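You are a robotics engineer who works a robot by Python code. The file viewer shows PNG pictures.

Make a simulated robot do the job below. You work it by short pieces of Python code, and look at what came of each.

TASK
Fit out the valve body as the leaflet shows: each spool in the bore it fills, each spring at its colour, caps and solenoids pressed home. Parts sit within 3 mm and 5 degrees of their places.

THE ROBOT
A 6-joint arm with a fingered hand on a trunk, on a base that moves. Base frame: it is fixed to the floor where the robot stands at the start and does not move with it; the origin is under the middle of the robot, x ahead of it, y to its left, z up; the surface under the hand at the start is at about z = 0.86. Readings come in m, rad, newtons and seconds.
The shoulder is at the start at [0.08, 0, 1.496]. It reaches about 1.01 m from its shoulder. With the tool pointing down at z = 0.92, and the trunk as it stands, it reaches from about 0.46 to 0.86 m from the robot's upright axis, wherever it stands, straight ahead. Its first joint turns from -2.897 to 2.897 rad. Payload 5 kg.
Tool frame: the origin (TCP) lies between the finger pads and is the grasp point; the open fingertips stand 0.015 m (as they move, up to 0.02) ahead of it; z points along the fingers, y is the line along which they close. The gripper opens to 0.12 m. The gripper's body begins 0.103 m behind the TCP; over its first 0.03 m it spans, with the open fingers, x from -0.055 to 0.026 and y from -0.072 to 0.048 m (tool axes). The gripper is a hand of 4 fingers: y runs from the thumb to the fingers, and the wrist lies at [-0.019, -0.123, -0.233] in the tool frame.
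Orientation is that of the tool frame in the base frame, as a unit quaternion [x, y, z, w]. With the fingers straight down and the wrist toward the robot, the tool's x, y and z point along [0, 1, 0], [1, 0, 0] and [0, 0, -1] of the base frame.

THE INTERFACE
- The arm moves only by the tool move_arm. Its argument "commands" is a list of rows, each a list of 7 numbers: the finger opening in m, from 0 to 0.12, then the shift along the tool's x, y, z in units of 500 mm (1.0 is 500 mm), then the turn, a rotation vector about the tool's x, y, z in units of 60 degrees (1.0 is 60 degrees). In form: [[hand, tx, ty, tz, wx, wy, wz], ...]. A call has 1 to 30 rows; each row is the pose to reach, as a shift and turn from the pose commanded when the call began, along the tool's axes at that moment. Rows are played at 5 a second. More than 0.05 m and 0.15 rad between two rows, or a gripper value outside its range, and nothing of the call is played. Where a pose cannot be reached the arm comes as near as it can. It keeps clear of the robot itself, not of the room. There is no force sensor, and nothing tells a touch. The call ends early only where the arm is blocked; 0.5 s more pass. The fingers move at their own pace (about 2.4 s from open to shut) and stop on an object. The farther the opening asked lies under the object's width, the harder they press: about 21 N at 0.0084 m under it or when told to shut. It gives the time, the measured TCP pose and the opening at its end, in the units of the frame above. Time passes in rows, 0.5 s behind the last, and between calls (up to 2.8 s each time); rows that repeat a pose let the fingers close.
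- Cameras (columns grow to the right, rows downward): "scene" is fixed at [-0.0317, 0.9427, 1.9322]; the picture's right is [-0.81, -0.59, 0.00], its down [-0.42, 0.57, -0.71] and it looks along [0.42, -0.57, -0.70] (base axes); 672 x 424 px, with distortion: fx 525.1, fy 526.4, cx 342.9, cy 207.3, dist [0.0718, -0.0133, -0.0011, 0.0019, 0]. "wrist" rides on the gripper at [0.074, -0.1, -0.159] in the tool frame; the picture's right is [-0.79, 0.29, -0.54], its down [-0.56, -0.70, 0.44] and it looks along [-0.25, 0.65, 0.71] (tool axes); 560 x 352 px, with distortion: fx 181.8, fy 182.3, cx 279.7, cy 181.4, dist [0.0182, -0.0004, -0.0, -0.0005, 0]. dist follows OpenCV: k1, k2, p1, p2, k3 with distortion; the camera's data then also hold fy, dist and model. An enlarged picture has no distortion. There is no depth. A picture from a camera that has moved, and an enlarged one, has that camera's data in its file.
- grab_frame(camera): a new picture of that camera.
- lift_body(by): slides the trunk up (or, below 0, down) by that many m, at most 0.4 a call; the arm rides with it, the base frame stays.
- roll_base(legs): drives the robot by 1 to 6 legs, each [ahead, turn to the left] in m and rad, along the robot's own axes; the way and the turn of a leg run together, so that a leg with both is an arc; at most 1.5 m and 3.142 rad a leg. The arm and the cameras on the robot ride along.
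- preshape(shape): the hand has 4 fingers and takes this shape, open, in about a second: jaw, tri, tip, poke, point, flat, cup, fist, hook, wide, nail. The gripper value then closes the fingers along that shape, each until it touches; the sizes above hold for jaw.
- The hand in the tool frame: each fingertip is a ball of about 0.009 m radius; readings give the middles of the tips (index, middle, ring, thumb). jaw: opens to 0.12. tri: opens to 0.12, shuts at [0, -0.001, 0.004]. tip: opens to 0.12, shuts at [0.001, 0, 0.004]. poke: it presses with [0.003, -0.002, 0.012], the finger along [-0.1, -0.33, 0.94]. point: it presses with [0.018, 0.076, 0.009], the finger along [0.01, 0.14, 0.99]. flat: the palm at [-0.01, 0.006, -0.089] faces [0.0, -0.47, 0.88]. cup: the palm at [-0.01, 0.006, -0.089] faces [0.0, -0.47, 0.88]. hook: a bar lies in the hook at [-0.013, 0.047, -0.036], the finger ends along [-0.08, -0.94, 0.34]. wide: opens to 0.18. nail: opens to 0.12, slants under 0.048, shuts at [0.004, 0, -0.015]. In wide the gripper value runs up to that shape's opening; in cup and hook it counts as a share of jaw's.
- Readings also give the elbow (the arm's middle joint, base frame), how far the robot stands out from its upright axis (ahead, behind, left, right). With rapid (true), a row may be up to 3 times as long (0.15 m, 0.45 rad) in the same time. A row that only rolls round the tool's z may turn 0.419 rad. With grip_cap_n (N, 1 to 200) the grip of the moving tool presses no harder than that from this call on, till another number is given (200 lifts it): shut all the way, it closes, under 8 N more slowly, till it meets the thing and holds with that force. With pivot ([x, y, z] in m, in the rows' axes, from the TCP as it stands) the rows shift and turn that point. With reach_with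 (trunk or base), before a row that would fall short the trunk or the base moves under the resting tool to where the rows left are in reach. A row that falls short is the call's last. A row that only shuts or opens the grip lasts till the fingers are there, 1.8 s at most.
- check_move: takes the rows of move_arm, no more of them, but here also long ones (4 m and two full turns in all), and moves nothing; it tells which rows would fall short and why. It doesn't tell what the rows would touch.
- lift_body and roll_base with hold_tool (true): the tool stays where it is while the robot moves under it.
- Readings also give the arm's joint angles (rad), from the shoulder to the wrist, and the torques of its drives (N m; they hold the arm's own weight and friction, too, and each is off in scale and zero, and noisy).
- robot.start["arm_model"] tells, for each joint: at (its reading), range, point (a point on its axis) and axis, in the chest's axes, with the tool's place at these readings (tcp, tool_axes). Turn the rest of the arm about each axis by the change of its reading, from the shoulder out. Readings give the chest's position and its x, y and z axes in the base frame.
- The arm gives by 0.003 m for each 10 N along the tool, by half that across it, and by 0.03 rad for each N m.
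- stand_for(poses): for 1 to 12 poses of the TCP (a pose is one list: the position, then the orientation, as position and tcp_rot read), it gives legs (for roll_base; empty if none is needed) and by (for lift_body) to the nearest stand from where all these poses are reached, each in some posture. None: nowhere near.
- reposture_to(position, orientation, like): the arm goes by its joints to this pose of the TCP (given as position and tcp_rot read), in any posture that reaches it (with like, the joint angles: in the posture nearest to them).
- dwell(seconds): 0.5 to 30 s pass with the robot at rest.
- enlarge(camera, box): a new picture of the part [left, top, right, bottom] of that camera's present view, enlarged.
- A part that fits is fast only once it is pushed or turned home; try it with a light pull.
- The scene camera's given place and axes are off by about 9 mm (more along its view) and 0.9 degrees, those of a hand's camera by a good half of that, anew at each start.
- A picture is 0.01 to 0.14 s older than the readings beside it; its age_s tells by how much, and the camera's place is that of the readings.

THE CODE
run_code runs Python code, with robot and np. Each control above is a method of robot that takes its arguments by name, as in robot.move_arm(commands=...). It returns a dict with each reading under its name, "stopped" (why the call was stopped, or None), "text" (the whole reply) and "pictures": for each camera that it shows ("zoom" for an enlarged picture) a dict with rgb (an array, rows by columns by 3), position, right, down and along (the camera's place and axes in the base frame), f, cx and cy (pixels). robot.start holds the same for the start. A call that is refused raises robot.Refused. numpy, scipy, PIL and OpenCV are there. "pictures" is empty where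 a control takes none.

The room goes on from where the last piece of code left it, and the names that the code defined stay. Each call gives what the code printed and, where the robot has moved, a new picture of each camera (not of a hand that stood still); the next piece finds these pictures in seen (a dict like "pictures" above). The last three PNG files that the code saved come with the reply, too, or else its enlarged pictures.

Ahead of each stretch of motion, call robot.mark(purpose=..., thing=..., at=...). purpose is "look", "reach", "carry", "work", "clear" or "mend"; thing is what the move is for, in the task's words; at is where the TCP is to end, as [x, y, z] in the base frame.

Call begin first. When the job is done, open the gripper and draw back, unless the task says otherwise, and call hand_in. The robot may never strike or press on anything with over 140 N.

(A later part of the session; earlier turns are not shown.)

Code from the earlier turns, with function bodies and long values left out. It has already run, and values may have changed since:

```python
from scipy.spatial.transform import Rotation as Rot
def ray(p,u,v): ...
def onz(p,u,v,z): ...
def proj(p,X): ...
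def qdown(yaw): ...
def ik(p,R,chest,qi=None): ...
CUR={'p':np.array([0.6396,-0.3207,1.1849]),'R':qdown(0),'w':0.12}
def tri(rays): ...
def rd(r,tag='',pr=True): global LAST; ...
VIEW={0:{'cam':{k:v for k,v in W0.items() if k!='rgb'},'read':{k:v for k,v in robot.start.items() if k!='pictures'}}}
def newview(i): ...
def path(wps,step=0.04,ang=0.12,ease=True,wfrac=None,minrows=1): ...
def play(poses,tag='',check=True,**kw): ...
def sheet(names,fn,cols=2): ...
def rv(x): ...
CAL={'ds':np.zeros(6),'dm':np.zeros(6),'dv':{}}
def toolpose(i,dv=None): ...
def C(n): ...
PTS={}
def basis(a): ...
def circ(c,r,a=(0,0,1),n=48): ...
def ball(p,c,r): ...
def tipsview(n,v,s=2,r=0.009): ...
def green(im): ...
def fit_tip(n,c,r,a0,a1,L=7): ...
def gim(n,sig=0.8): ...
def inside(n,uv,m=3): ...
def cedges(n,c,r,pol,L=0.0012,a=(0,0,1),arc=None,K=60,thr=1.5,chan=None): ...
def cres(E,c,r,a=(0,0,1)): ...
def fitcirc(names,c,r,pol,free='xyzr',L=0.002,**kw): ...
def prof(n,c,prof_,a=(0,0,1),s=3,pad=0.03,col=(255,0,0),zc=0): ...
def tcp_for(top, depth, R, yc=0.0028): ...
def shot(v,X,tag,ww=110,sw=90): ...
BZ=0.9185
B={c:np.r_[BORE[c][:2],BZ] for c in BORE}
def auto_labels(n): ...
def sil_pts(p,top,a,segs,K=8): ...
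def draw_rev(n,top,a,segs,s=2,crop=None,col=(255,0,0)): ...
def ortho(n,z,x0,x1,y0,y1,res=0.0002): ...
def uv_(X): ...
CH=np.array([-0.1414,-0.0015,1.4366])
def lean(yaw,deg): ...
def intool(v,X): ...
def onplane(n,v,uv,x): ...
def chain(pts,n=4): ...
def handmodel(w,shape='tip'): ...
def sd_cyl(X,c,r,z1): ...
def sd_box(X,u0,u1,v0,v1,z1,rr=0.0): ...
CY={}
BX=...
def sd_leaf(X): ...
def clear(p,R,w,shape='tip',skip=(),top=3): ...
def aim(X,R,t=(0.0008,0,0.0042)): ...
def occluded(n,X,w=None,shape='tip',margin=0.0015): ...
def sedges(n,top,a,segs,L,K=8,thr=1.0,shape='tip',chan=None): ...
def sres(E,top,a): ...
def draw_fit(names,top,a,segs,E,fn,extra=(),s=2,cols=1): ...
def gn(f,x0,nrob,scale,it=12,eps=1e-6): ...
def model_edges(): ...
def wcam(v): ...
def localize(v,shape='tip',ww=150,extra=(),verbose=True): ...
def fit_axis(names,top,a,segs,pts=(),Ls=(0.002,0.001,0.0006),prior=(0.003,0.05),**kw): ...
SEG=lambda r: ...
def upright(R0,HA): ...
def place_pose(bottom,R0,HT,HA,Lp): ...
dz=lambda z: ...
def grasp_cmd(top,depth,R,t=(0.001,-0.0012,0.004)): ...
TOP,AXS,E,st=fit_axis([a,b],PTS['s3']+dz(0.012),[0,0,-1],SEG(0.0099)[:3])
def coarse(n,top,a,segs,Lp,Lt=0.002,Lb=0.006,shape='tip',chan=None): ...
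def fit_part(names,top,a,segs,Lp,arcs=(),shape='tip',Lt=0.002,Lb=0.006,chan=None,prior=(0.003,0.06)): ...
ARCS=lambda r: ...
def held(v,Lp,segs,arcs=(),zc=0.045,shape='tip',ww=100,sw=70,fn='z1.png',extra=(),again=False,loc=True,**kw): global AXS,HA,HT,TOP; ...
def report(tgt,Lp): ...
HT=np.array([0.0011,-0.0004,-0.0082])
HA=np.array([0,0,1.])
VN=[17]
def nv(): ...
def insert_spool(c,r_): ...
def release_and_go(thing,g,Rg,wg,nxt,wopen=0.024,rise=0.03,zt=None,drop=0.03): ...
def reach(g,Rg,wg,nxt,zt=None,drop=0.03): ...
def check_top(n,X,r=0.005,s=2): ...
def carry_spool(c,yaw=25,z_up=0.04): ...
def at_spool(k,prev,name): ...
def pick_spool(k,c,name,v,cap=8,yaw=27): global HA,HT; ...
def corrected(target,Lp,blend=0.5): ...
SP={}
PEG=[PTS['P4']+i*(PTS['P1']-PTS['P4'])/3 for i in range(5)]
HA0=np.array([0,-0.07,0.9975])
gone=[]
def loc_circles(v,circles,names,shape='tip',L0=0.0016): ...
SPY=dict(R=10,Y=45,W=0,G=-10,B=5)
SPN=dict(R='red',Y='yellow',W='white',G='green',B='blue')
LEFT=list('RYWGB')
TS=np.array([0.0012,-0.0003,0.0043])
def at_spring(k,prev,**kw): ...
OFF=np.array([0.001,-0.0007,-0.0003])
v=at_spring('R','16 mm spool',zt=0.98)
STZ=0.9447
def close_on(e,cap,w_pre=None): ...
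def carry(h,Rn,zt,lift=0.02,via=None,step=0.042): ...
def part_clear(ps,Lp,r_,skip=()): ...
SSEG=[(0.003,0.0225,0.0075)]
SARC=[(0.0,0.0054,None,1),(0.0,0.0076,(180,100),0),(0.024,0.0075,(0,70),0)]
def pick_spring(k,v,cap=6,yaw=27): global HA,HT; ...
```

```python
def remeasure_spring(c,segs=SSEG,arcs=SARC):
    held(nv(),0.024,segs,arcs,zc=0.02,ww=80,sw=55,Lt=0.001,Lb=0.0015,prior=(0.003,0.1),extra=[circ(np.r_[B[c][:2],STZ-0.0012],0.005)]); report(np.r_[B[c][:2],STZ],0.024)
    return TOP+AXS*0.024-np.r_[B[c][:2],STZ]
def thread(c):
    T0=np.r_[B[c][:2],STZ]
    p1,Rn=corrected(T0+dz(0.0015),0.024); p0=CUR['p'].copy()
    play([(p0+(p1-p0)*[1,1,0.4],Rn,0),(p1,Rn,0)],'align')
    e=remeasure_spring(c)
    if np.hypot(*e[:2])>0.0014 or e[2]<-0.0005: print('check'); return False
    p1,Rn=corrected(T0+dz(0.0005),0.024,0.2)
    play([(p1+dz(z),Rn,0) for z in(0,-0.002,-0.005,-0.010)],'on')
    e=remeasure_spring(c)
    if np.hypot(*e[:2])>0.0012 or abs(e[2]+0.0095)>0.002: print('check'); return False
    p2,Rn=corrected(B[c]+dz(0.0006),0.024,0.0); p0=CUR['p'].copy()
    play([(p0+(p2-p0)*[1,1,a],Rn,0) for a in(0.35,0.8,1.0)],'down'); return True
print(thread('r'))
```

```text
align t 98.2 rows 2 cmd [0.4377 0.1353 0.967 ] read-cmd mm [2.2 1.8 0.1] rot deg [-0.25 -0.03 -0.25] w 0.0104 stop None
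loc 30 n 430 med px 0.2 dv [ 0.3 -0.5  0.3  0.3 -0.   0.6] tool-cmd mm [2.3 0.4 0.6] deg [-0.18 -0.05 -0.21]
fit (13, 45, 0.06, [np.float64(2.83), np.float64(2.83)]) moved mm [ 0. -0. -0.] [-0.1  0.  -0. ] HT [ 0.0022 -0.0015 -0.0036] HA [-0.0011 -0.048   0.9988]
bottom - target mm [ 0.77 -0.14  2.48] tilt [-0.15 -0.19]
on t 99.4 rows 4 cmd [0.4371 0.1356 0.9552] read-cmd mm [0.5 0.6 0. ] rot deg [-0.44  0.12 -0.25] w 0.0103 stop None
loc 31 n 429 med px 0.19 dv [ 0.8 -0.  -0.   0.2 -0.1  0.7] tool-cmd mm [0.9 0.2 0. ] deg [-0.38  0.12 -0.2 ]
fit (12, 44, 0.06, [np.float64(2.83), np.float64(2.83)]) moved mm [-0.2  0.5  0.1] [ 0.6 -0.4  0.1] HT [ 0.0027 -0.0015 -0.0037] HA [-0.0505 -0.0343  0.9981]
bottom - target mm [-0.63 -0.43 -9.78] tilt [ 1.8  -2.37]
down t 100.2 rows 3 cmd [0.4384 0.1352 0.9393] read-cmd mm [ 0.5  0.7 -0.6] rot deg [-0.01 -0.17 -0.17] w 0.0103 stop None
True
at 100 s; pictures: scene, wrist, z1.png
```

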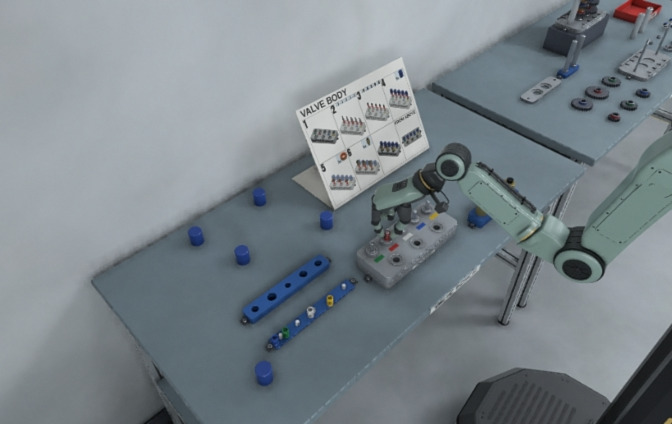

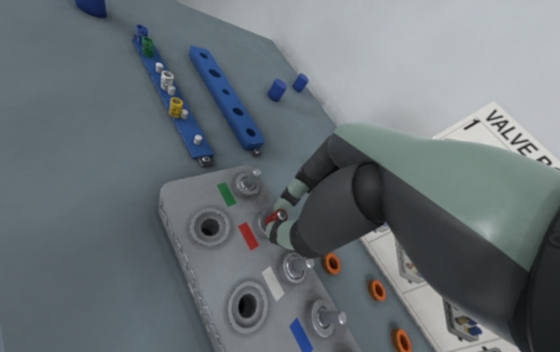

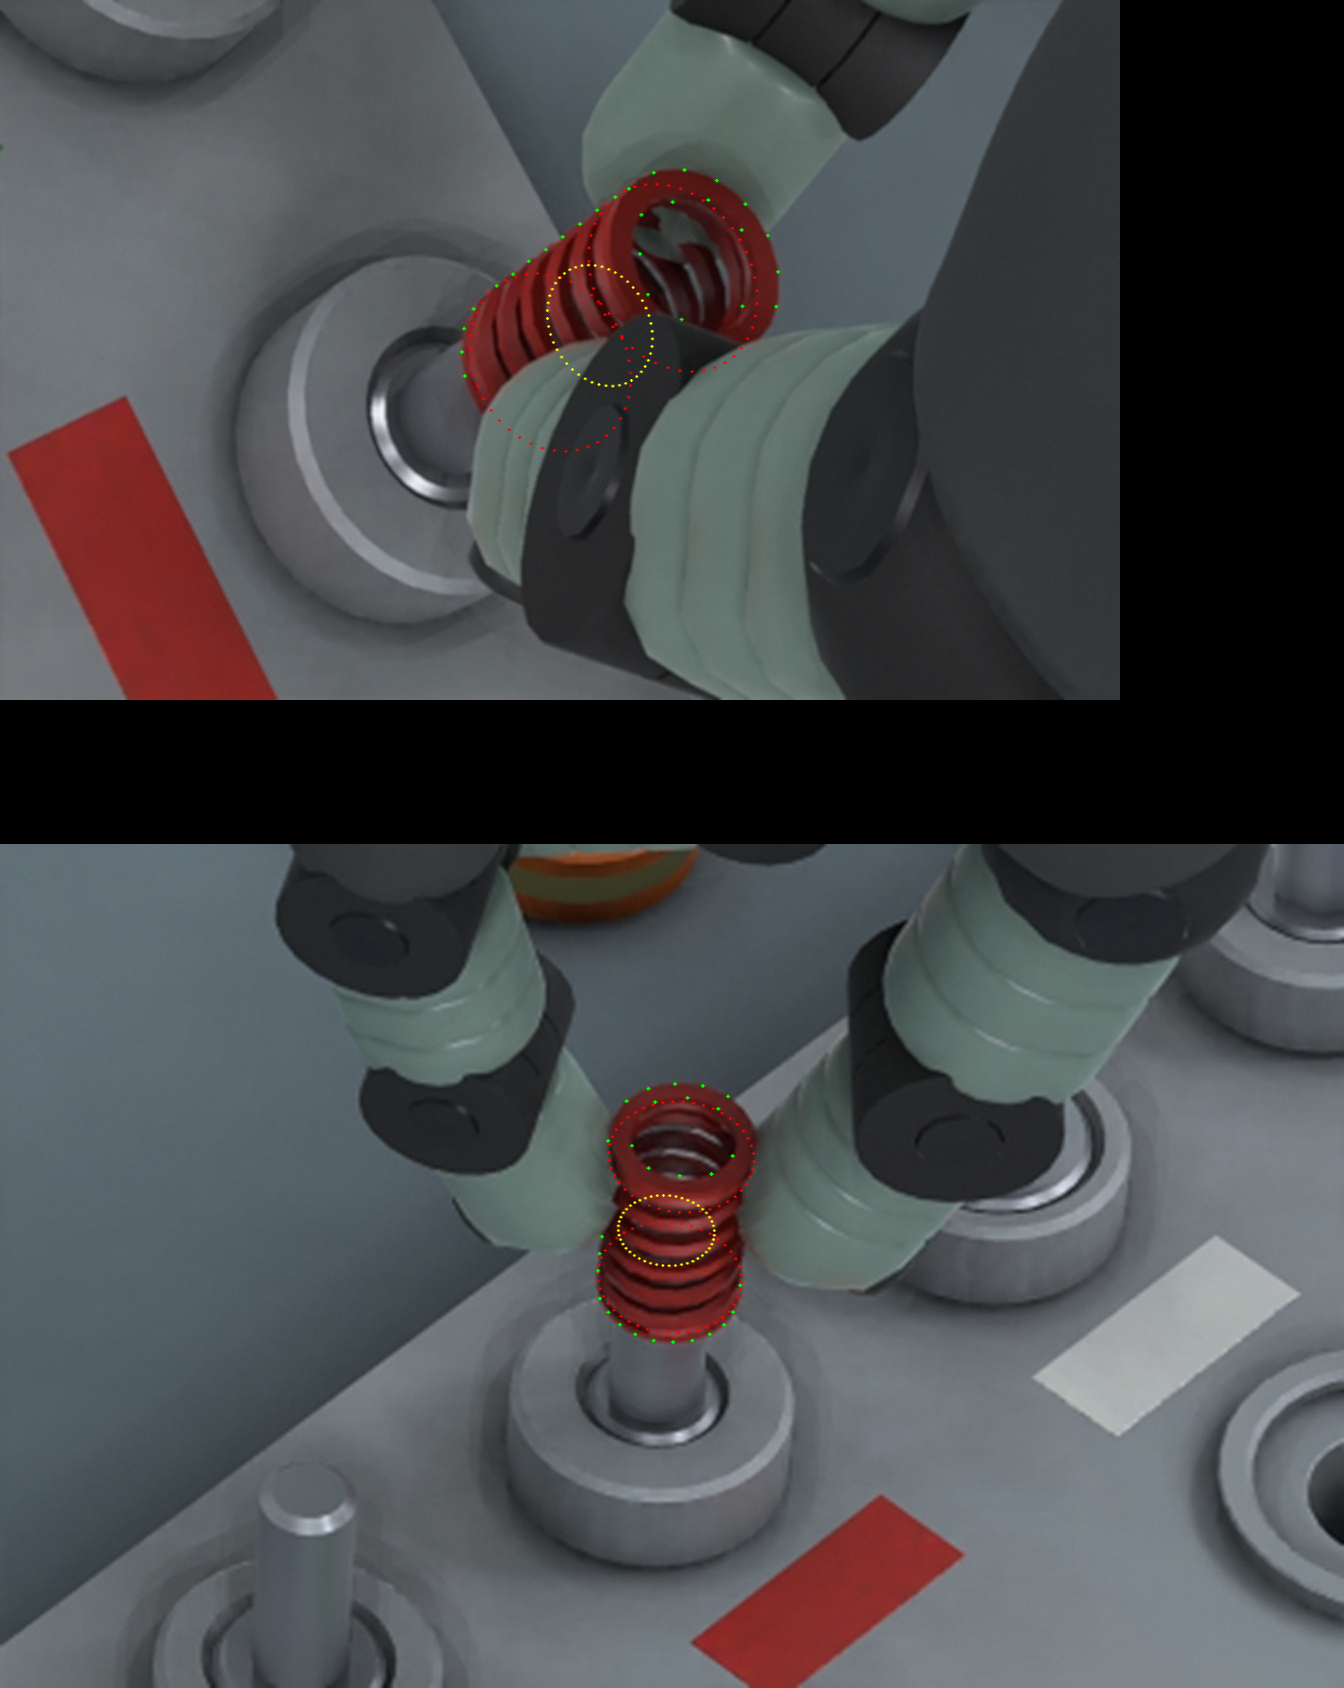

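```python
def spring_done(c): CY['spring'+c]=(B[c],0.0076,0.9425)
spring_done('r')
v=at_spring('Y','red spring',wopen=0.028,rise=0.028,zt=0.978)
```

```text
release t 102.2 rows 3 cmd [0.4384 0.1352 0.9673] read-cmd mm [ 0.1  0.1 -1.2] rot deg [ 0.02 -0.32 -0.18] w 0.0258 stop None
[(6.1, 'thumb', 'sprY'), (6.1, 'thumb', 'sprY'), (9.2, 'thumb', 'sprY')]
at yellow spring t 104.7 rows 10 cmd [0.4503 0.3538 0.8878] read-cmd mm [ 1.8 -0.7 -1.1] rot deg [-0.08  0.21 -0.07] w 0.0258 stop None
loc 32 n 227 med mm 0.09 dv [ 0.1 -0.1  0.3 -0.3  0.3  0.8] tool-cmd [ 1.6 -1.2 -0.9]
[[0.0011, 0.0244, 0.0046], [-0.0109, -0.0059, -0.0556], [-0.0325, -0.0097, -0.0658], [0.0007, -0.024, 0.0044]] spring in tool [ 0.002  -0.0003  0.0037]
at 105 s; pictures: scene, wrist, z1.png
```

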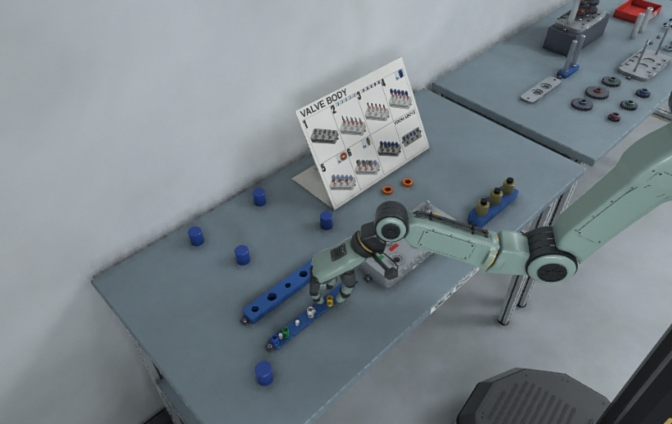

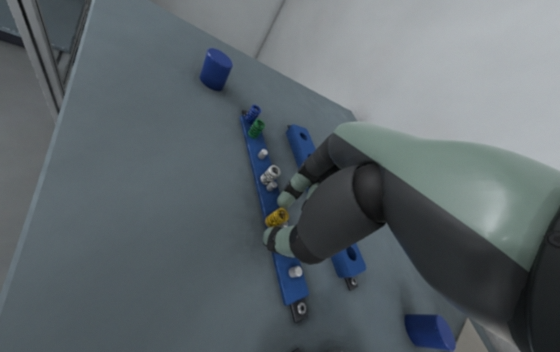

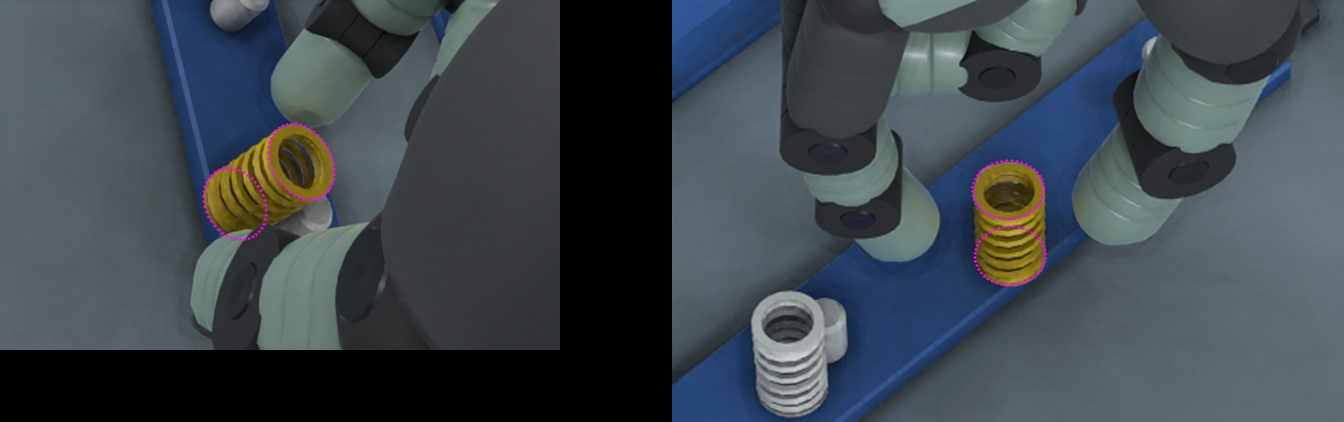

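```python
TS=np.array([0.0014,-0.001,0.0043])
def pick_spring(k,v,cap=6,yaw=27):
    global HT,HA
    c=k.lower(); e=intool(v,SP[k]-dz(0.0075))-TS; e[2]=0; ztop=intool(v,SP[k])[2]
    r=close_on(e,cap); assert r['width']>0.006
    HA=np.array([0,-0.05,0.9987]); HT=np.array([0.0018,-0.0012,ztop-0.0003]); CY.pop('spr'+k); LEFT.remove(k)
    h,Rn=place_pose(np.r_[B[c][:2],STZ+0.004],qdown(yaw),HT,HA,0.024); h=h-OFF
    robot.mark(purpose='carry',thing=f'{SPN[k]} spring onto the stem at the {SPN[k]} mark',at=(h-dz(0.03)).tolist())
    ps=carry(h,Rn,h[2]+0.013); print(part_clear(ps,0.024,0.0076),sorted([clear(p+OFF,R,0.012,top=1)[0] for p,R,w in ps])[:2])
    r=play(ps,'hover '+c); print(r['fingertips'])
    held(nv(),0.024,SSEG,SARC,zc=0.025,ww=80,sw=55,Lt=0.0025,Lb=0.003,prior=(0.003,0.1),extra=[circ(np.r_[B[c][:2],STZ-0.0012],0.005)]); report(np.r_[B[c][:2],STZ],0.024)
OFF=np.array([0.0012,-0.0002,-0.0002])
pick_spring('Y',v)
```

```text
close t 106.1 rows 2 cmd [0.4504 0.3547 0.8879] read-cmd mm [ 1.1  0.6 -1.1] rot deg [-0.02  0.06  0.03] w 0.0079 stop None
[[0.0022, 0.0121, 0.0051], [-0.0112, -0.0046, -0.0604], [-0.0331, -0.0078, -0.0701], [-0.0001, -0.0168, 0.004]]
[(0.9, 'peg1'), (4.2, 'stemy'), (11.9, 'stemb'), (12.9, 'stemw')] [(7.9, 'thumb', 'peg1'), (11.6, 'thumb', 'stemy')]
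hover y t 109.2 rows 14 cmd [ 0.4137 -0.0237  0.9689] read-cmd mm [-0.9  0.3 -0.2] rot deg [ 0.37 -0.21 -0.08] w 0.0073 stop None
[[0.0021, 0.0118, 0.0057], [-0.0108, -0.0031, -0.0689], [-0.0335, -0.0053, -0.0781], [-0.0001, -0.0168, 0.004]]
loc 33 n 423 med px 0.19 dv [ 0.9 -0.3  0.2  0.4  0.1 -0.6] tool-cmd mm [-0.6 -0.1  0.2] deg [ 0.35 -0.16 -0.1 ]
fit (12, 39, 0.06, [np.float64(2.83), np.float64(2.83)]) moved mm [ 0.5 -1.1 -0.9] [ 0.3 -1.4 -0.9] HT [ 0.0006 -0.0013 -0.0032] HA [-0.0109 -0.0625  0.998 ]
bottom - target mm [-1.42 -1.23  3.53] tilt [-0.2  -0.53]
at 109 s; pictures: scene, wrist, z1.png
```

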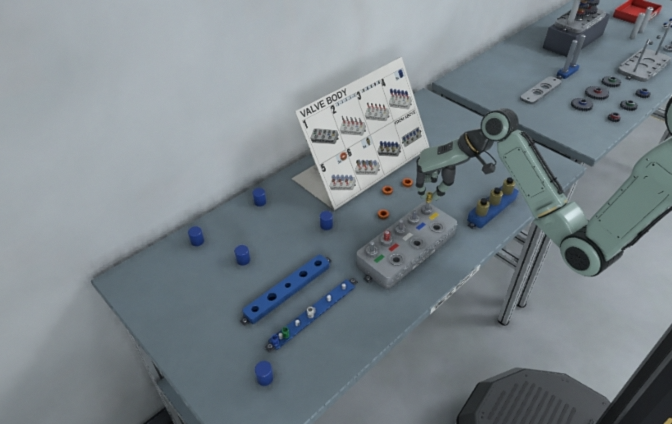

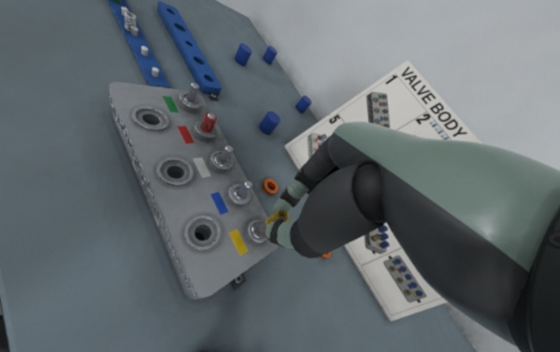

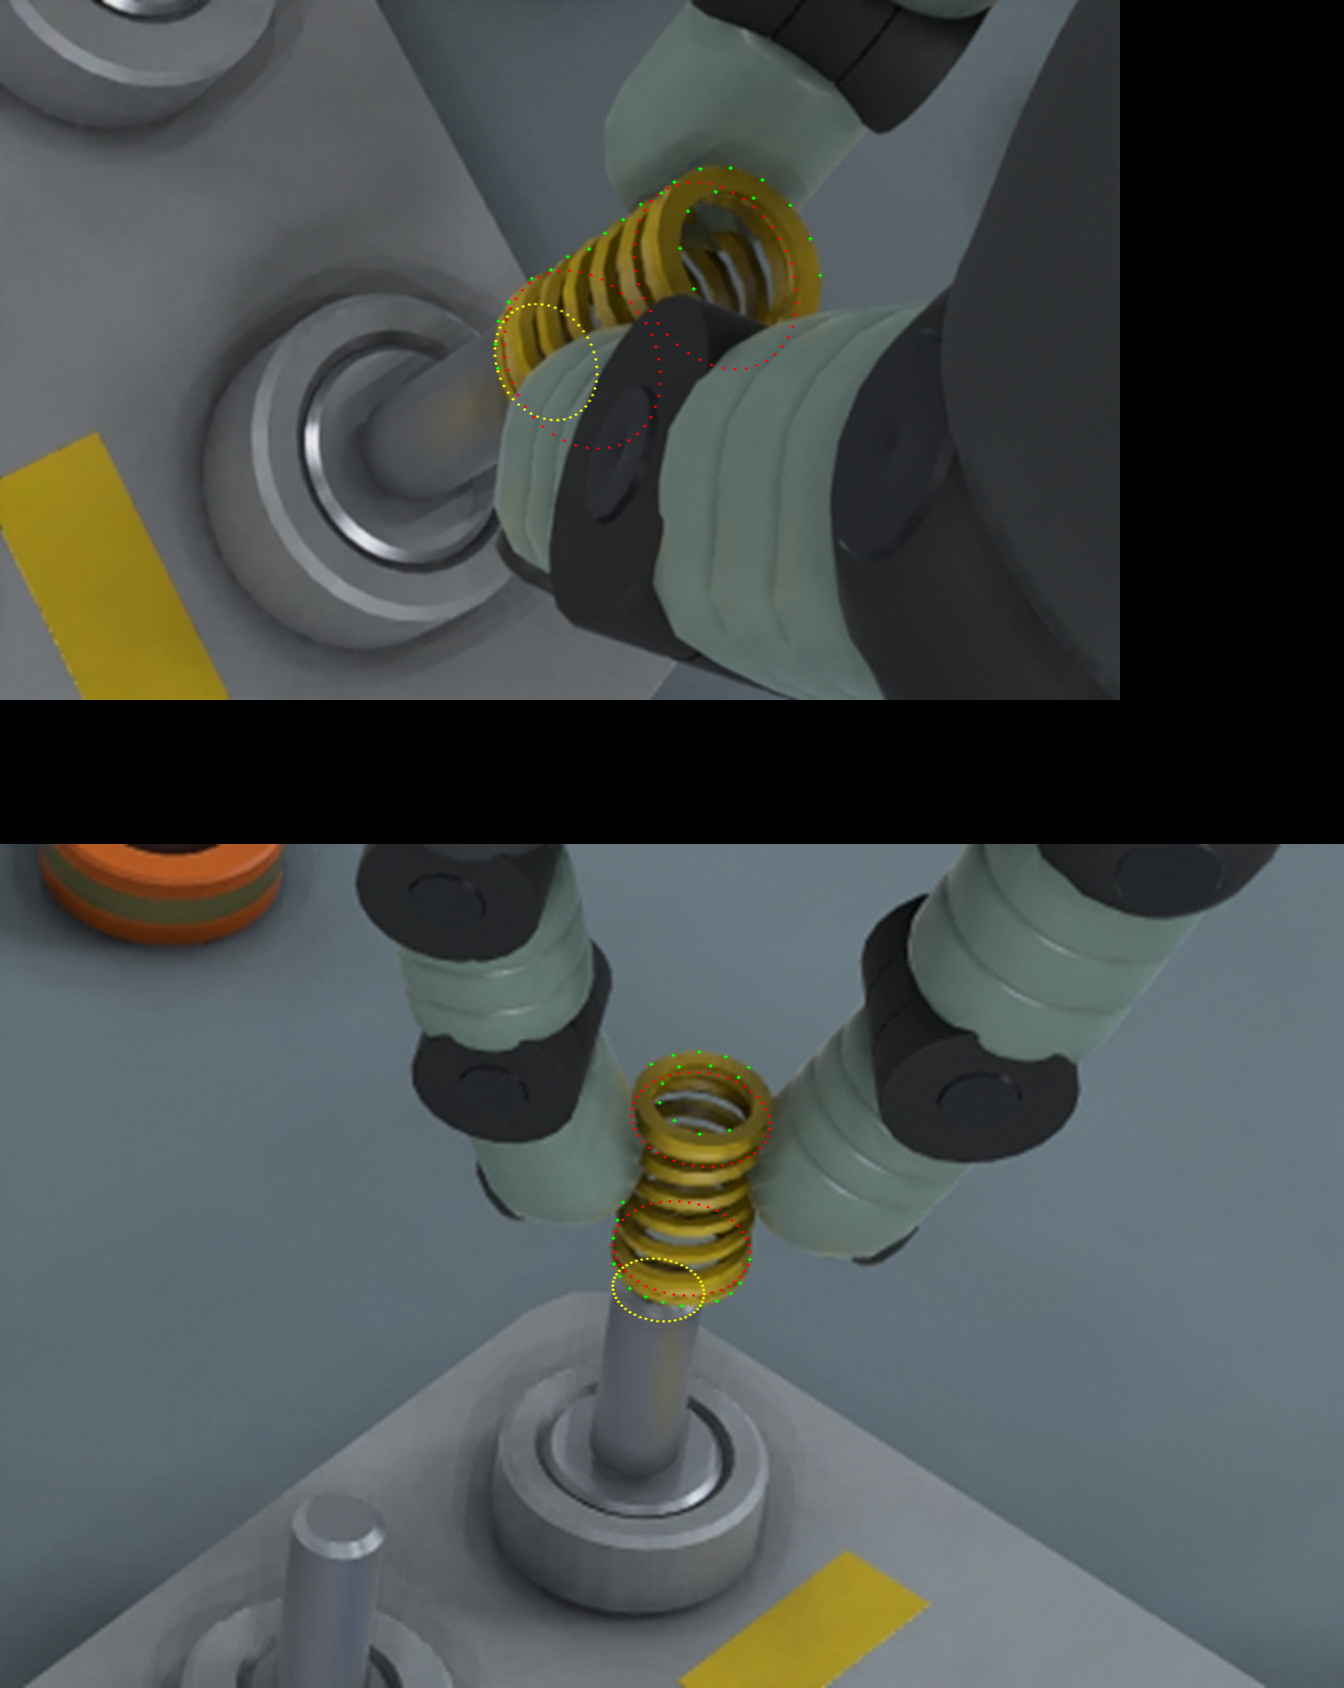

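```python
v=VN[0]; ST={}
for c in 'gwby':
    a,b=shot(v,B[c]+dz(0.015),'st'+c,70,50)
    t,aa,E,st=fit_axis([a,b],np.r_[B[c][:2],STZ],[0,0,-1.],[(0.003 if c!='y' else 0.006,0.022,0.005)],Ls=(0.001,0.0006),prior=(0.001,0.008),K=12)
    ST[c]=np.r_[t[:2],STZ]; print(c,((t-B[c])*1000).round(2),np.degrees(aa[:2]).round(2),st)
def remeasure_spring(c,segs=SSEG,arcs=SARC):
    held(nv(),0.024,segs,arcs,zc=0.02,ww=80,sw=55,Lt=0.001,Lb=0.0015,prior=(0.003,0.1),extra=[circ(ST[c]-dz(0.0012),0.005)]); report(ST[c],0.024)
    return TOP+AXS*0.024-ST[c]
def thread(c):
    T0=ST[c]; e=TOP+AXS*0.024-T0
    if np.hypot(*e[:2])>0.0012:
        p1,Rn=corrected(T0+dz(0.0018),0.024); p0=CUR['p'].copy()
        play([(p0+(p1-p0)*[1,1,0.4],Rn,0),(p1,Rn,0)],'align')
        e=remeasure_spring(c)
        if np.hypot(*e[:2])>0.0015 or e[2]<-0.0005: print('check'); return False
    p1,Rn=corrected(T0+dz(0.0008),0.024,0.3)
    play([(p1+dz(z),Rn,0) for z in(0,-0.002,-0.005,-0.010)],'on')
    e=remeasure_spring(c)
    if np.hypot(*e[:2])>0.0012 or abs(e[2]+0.0092)>0.002: print('check'); return False
    p2,Rn=corrected(np.r_[T0[:2],BZ+0.0006],0.024,0.0); p0=CUR['p'].copy()
    play([(p0+(p2-p0)*[1,1,a],Rn,0) for a in(0.35,0.8,1.0)],'down'); return True
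assert all(np.linalg.norm(ST[c][:2]-B[c][:2])<0.0012 for c in ST)
print(thread('y'))
```

```text
g [-0.03 -0.13 26.2 ] [0.01 0.04] (47, 0.08, -0.05)
w [ 0.16  0.02 26.2 ] [ 0.18 -0.14] (48, 0.03, 0.0)
b [ 0.22 -0.07 26.2 ] [ 0.08 -0.24] (47, 0.06, -0.03)
y [-0.02 -0.15 26.2 ] [-0.23 -0.27] (41, 0.05, -0.01)
align t 110.0 rows 2 cmd [ 0.4141 -0.0228  0.9674] read-cmd mm [-0.3 -0.9 -0.2] rot deg [-0.3   0.21 -0.08] w 0.0073 stop None
loc 34 n 425 med px 0.2 dv [ 0.4  1.1  0.2 -0.2  0.  -0.4] tool-cmd mm [ 0.2 -0.3 -0.1] deg [-0.34  0.19 -0.09]
fit (12, 40, 0.04, [np.float64(2.83), np.float64(2.83)]) moved mm [-0.2  0.   0.3] [-0.2  0.   0.3] HT [ 0.0007 -0.0014 -0.0035] HA [-0.0084 -0.064   0.9979]
bottom - target mm [-0.47 -0.38  2.01] tilt [-0.49 -0.61]
on t 111.2 rows 4 cmd [ 0.4141 -0.0226  0.9562] read-cmd mm [ 0.9 -0.3 -1.1] rot deg [ 0.03  0.26 -0.06] w 0.0073 stop None
loc 35 n 369 med px 0.2 dv [-0.1  0.2  0.8  0.7  0.2 -1. ] tool-cmd mm [ 0.8 -0.4 -0.8] deg [ 0.05  0.17 -0.1 ]
fit (11, 39, 0.05, [np.float64(2.83), np.float64(2.83)]) moved mm [-0.1 -0.   0. ] [0.1 0.1 0. ] HT [ 0.0007 -0.0015 -0.0035] HA [-0.009  -0.0567  0.9984]
bottom - target mm [ 0.46  0.08 -9.85] tilt [0.41 0.56]
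down t 112.0 rows 3 cmd [ 0.4138 -0.0225  0.9405] read-cmd mm [ 1.8 -1.2 -1.1] rot deg [-0.02 -0.05 -0.08] w 0.0073 stop None
True
at 112 s; pictures: scene, wrist, z1.png
```

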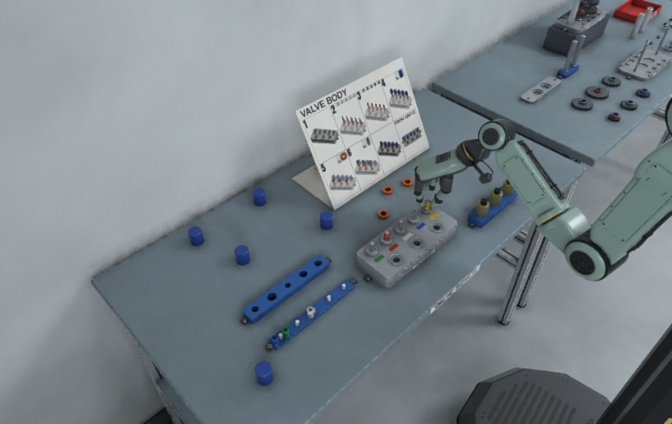

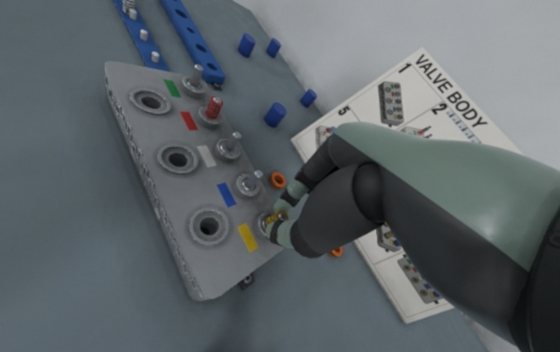

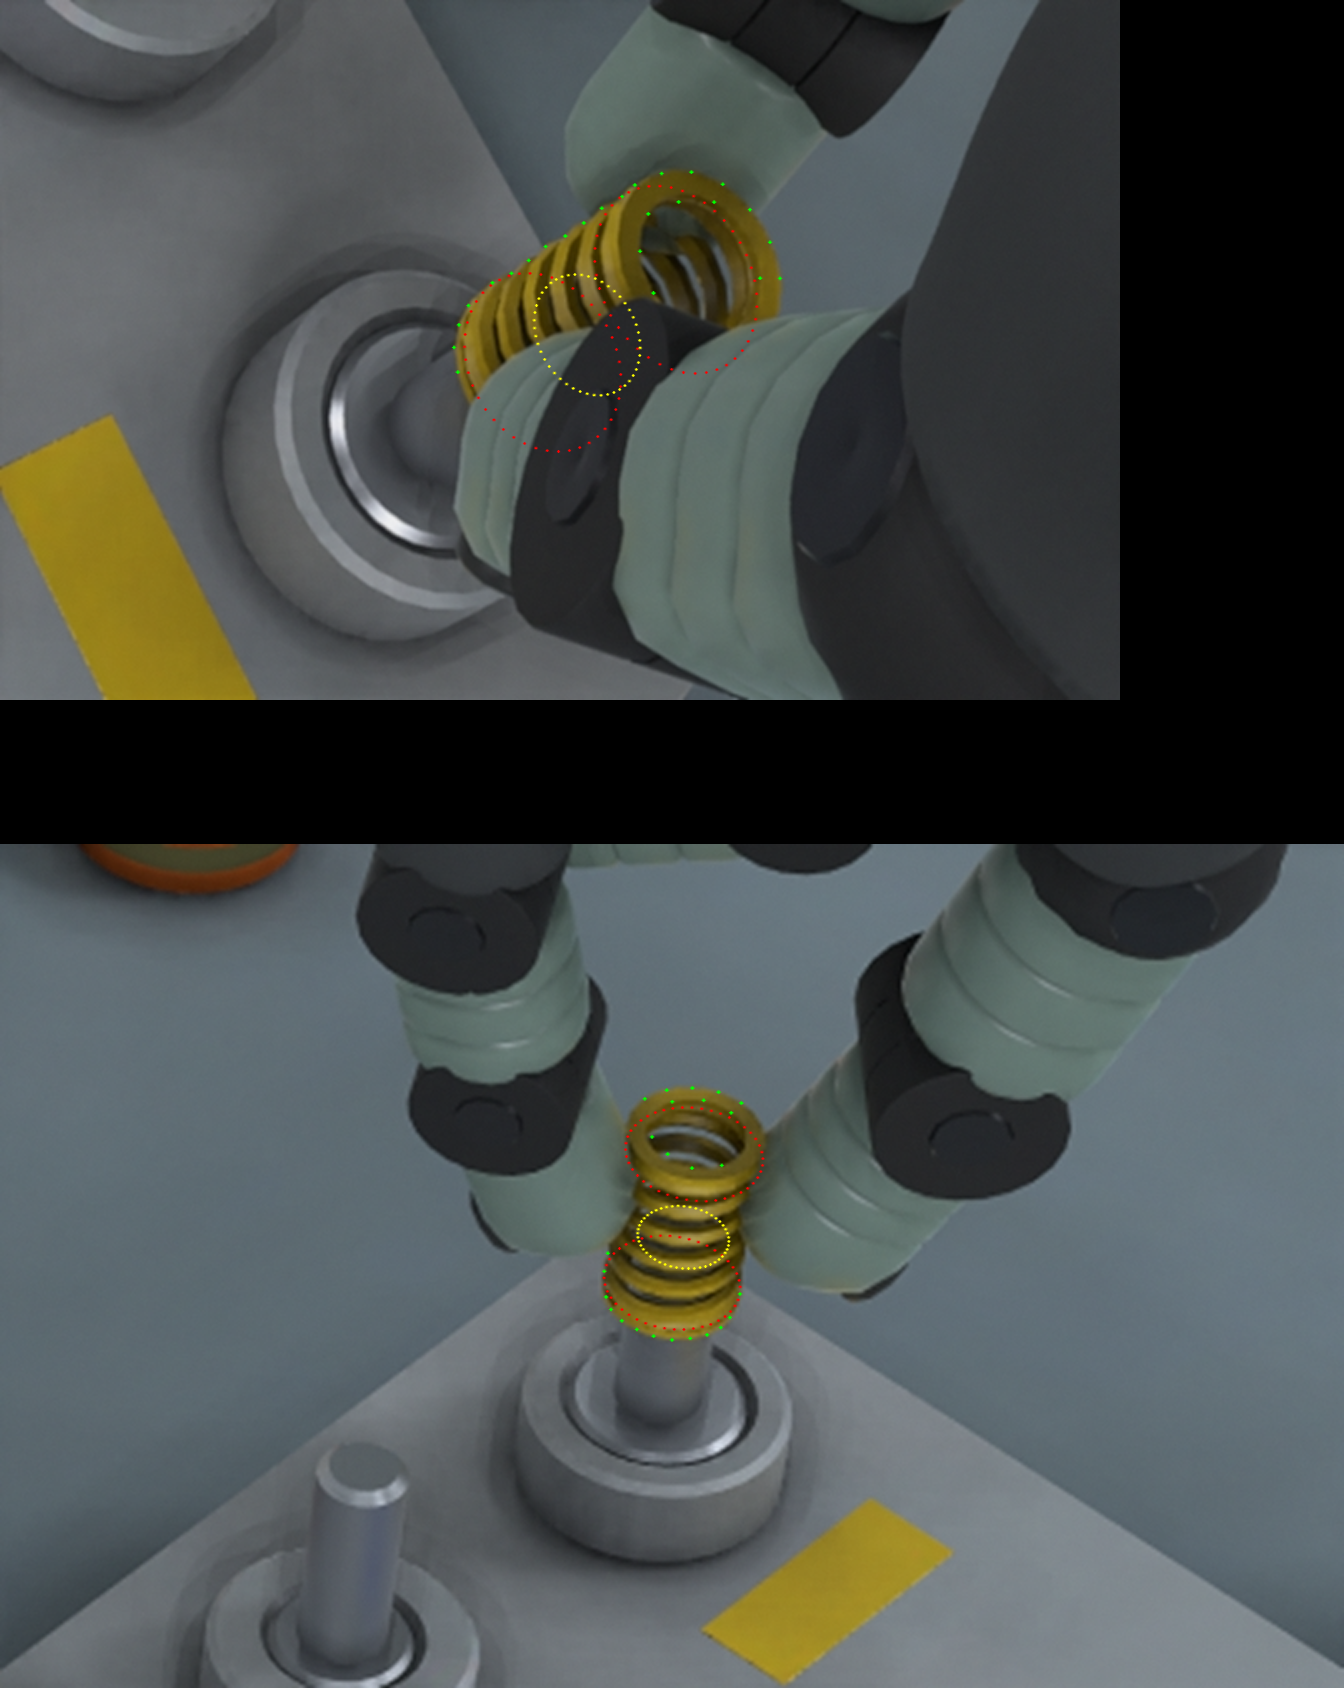

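```python
spring_done('y'); OFF=np.array([0.001,-0.0006,-0.0005])
v=at_spring('W','yellow spring',wopen=0.028,rise=0.028,zt=0.98)
```

```text
release t 114.1 rows 3 cmd [ 0.4138 -0.0225  0.9685] read-cmd mm [ 2.1  0.4 -1.4] rot deg [-0.08 -0.15 -0.08] w 0.0302 stop None
[(5.4, 'thumb', 'sprW'), (5.4, 'thumb', 'sprW'), (8.9, 'thumb', 'sprW')]
at white spring t 117.8 rows 15 cmd [0.4662 0.4074 0.8881] read-cmd mm [ 2.3 -0.5 -0.6] rot deg [-0.25  0.04  0.15] w 0.0302 stop None
loc 36 n 179 med mm 0.06 dv [-0.  -0.5  0.7  0.3  0.1 -0.2] tool-cmd [ 1.7 -1.4  0.6]
[[0.0012, 0.0238, 0.0053], [-0.0116, -0.004, -0.0559], [-0.033, -0.0085, -0.0656], [0.0002, -0.025, 0.0027]] spring in tool [ 0.0022 -0.0018  0.0054]
at 118 s; pictures: scene, wrist, z1.png
```

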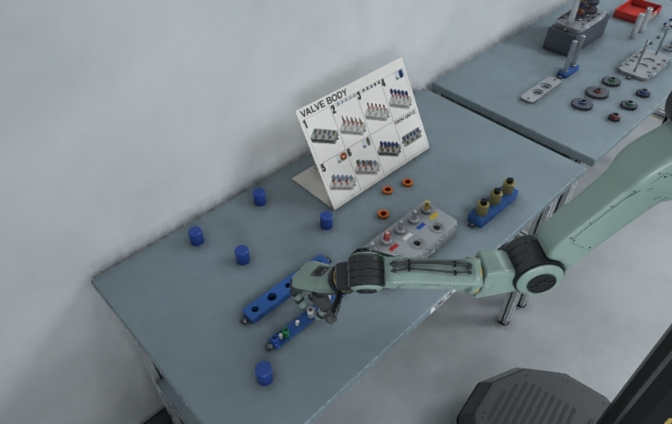

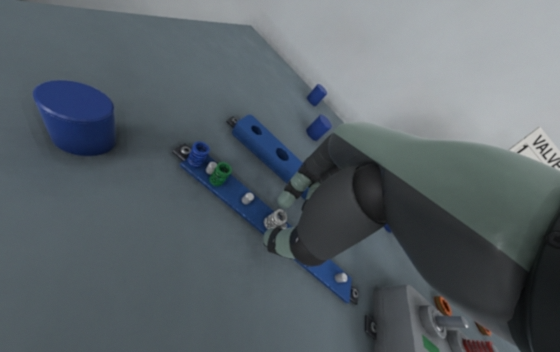

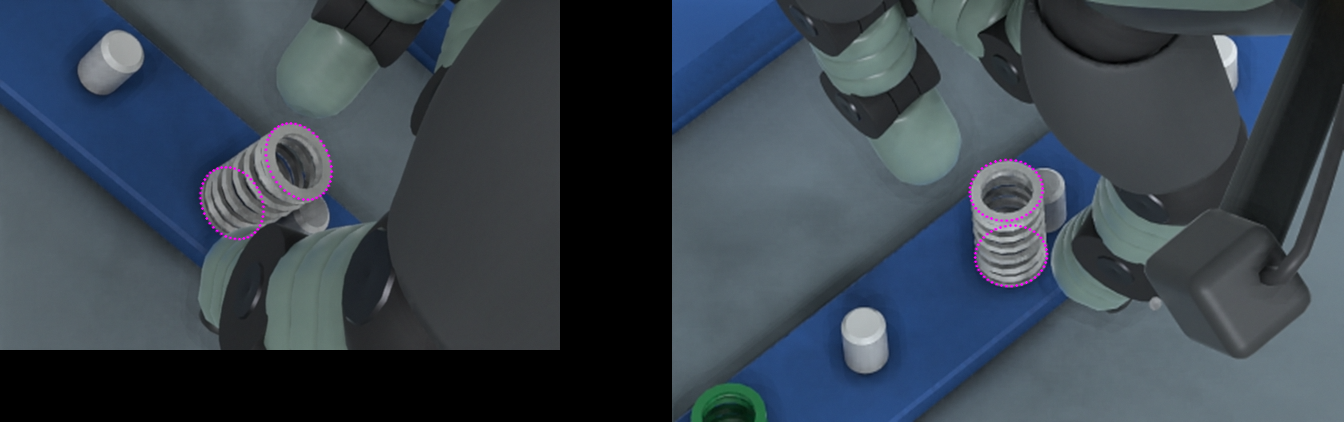

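```python
OFF=np.array([0.001,-0.0002,-0.0002])
pick_spring('W',v)
```

```text
close t 119.3 rows 2 cmd [0.4654 0.4082 0.888 ] read-cmd mm [1.8 0.9 0.6] rot deg [-0.25  0.04  0.15] w 0.013 stop None
[[0.0017, 0.0118, 0.0045], [-0.0121, -0.0038, -0.058], [-0.0338, -0.0078, -0.0687], [-0.0005, -0.0185, 0.0032]]
[(1.5, 'peg2'), (4.2, 'stemw'), (12.0, 'stemr'), (13.2, 'stemg')] [(8.6, 'thumb', 'peg2'), (13.1, 'thumb', 'stemw')]
hover w t 122.3 rows 13 cmd [0.4297 0.0828 0.9705] read-cmd mm [ 1.7 -0.9 -2.4] rot deg [ 0.33 -0.06 -0.08] w 0.0131 stop None
[[0.0021, 0.0128, 0.0052], [-0.0109, -0.0024, -0.0687], [-0.0326, -0.005, -0.0779], [-0.0005, -0.0185, 0.0032]]
loc 37 n 481 med px 0.19 dv [-0.3  0.6  0.9  0.2  0.3  0.8] tool-cmd mm [ 0.8 -1.2 -1.1] deg [ 0.31 -0.04  0.03]
fit (17, 26, 0.11, [np.float64(2.83), np.float64(2.33)]) moved mm [-1.8 -0.7  0.2] [ 0.1 -0.2  0.3] HT [ 0.0019 -0.0031 -0.0027] HA [-0.0146  0.028   0.9995]
bottom - target mm [-0.1  -1.06  3.4 ] tilt [4.39 1.59]
at 122 s; pictures: scene, wrist, z1.png
```

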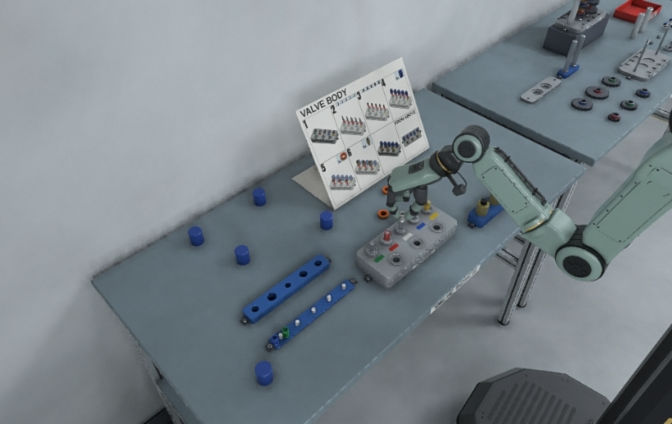

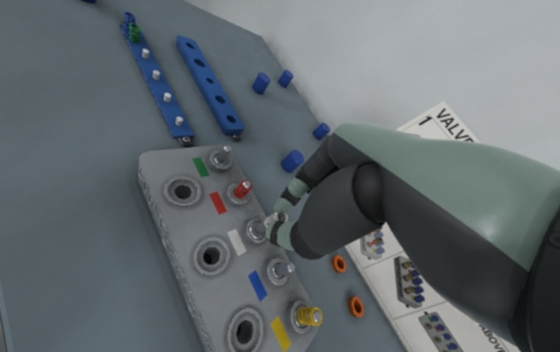

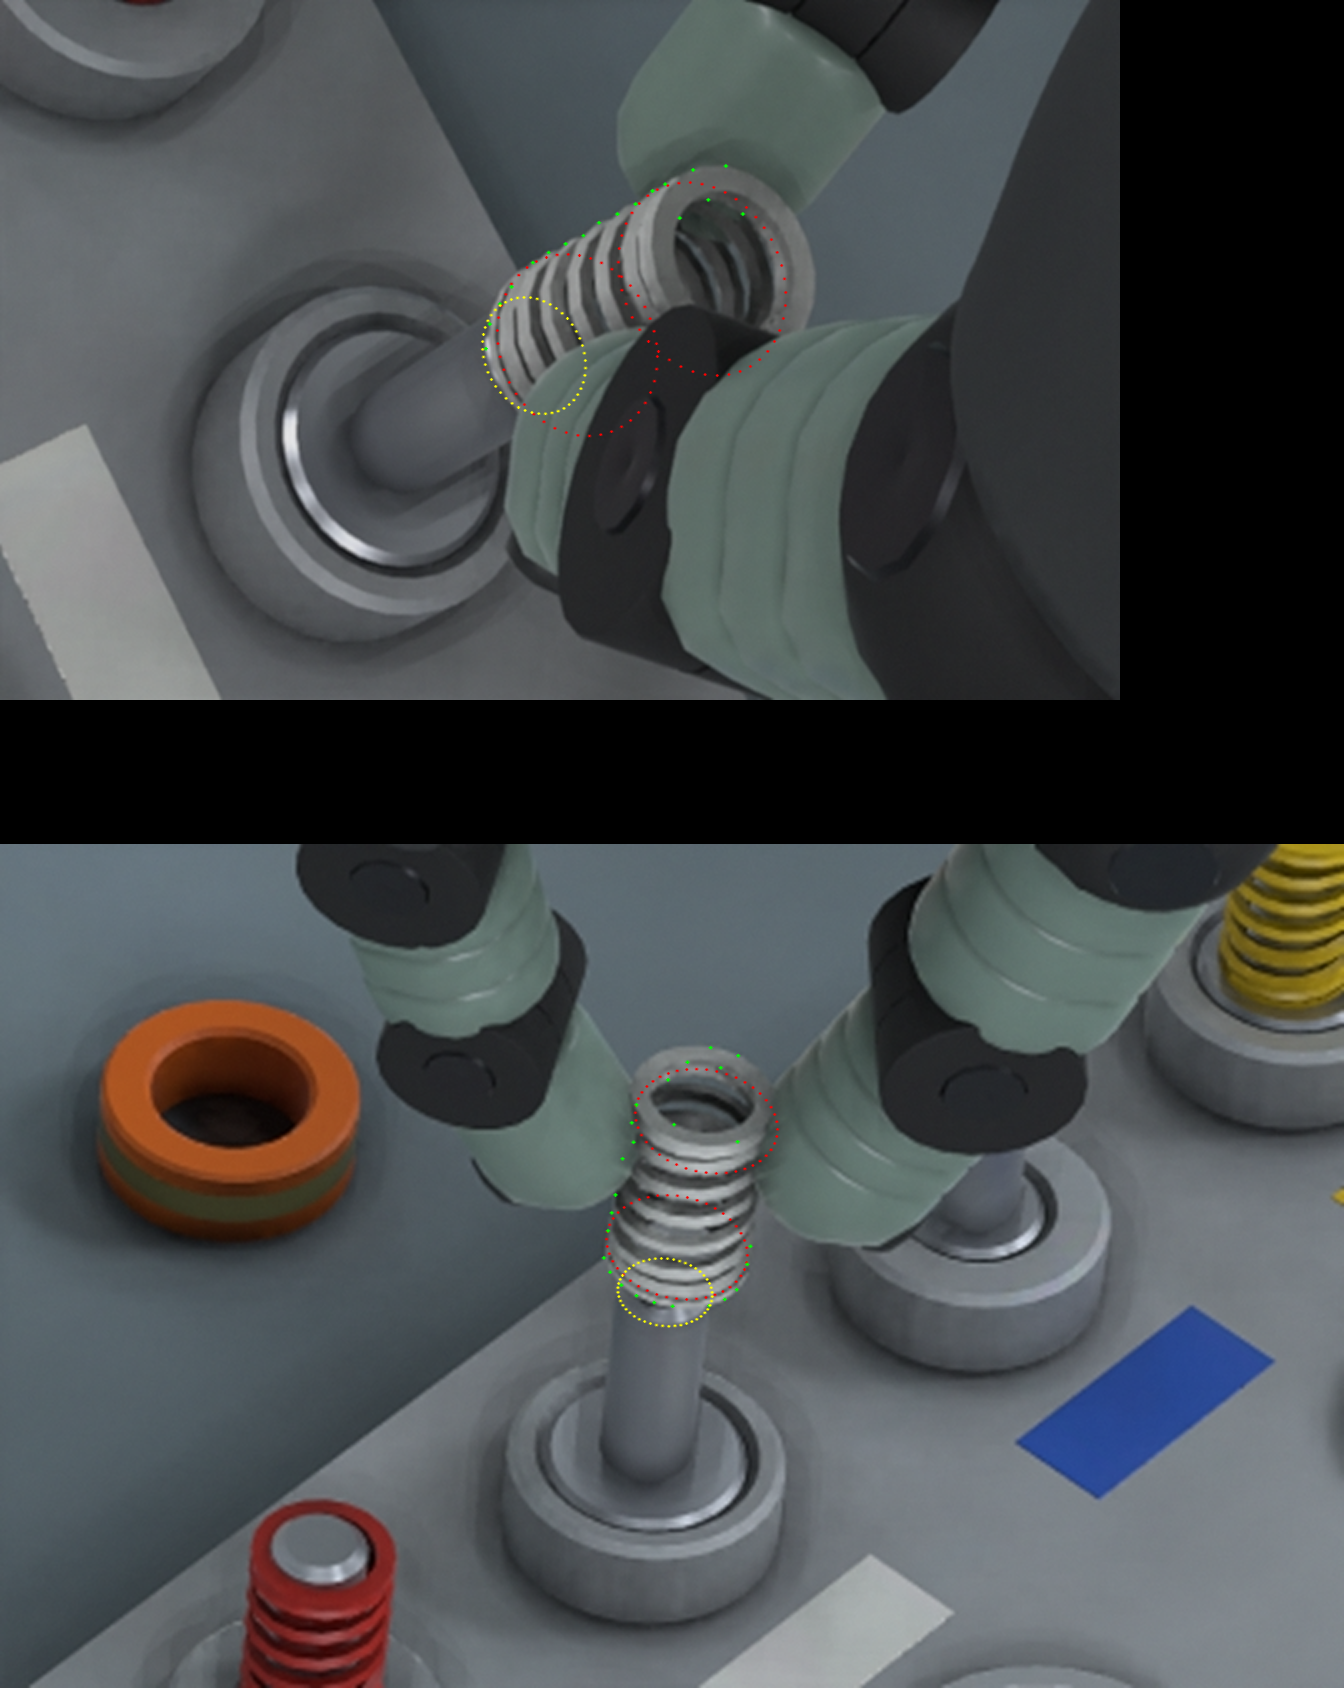

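```python
v=VN[0]; tp,tR=toolpose(v)
X,e=tri([ray(C(f'w{v}_h'),730/2,258/2),ray(C(f's{v}_h'),701/2,250/2)]); print(X,e,tR.T@(X-tp))
HT=tR.T@(X-tp); HA=np.array([0,-0.03,0.9995])
WARC=[(0.0,0.0054,None,1),(0.0,0.0076,(180,100),-1),(0.024,0.0075,(0,70),-1)]
bright=lambda pr:pr.mean(-1)
held(v,0.024,SSEG,WARC,again=True,Lt=0.0004,Lb=0.002,prior=(0.003,0.1),chan=bright,extra=[circ(ST['w']-dz(0.0012),0.005)]); report(ST['w'],0.024)
outs=[]
for n in (f'w{v}_h',f's{v}_h'):
    outs.append(prof(n,TOP,[(0,0.0076),(0,0.0054),(0.024,0.0076)],a=AXS,s=4,pad=0.02,zc=0.012))
sheet(outs,'z1.png',2)
```

```text
[0.4277 0.082  0.9722] [np.float64(0.0001617417424734089), np.float64(0.0001617417424735504)] [ 0.0015 -0.0021 -0.0028]
fit (11, 40, 0.05, [np.float64(2.83), np.float64(1.17)]) moved mm [ 0.  -0.2 -0.1] [ 0.1  0.3 -0.1] HT [ 0.0014 -0.0022 -0.0027] HA [ 0.0146 -0.0203  0.9997]
bottom - target mm [-0.57 -1.08  3.39] tilt [1.17 1.82]
at 122 s; pictures: none, as the robot has not moved
```

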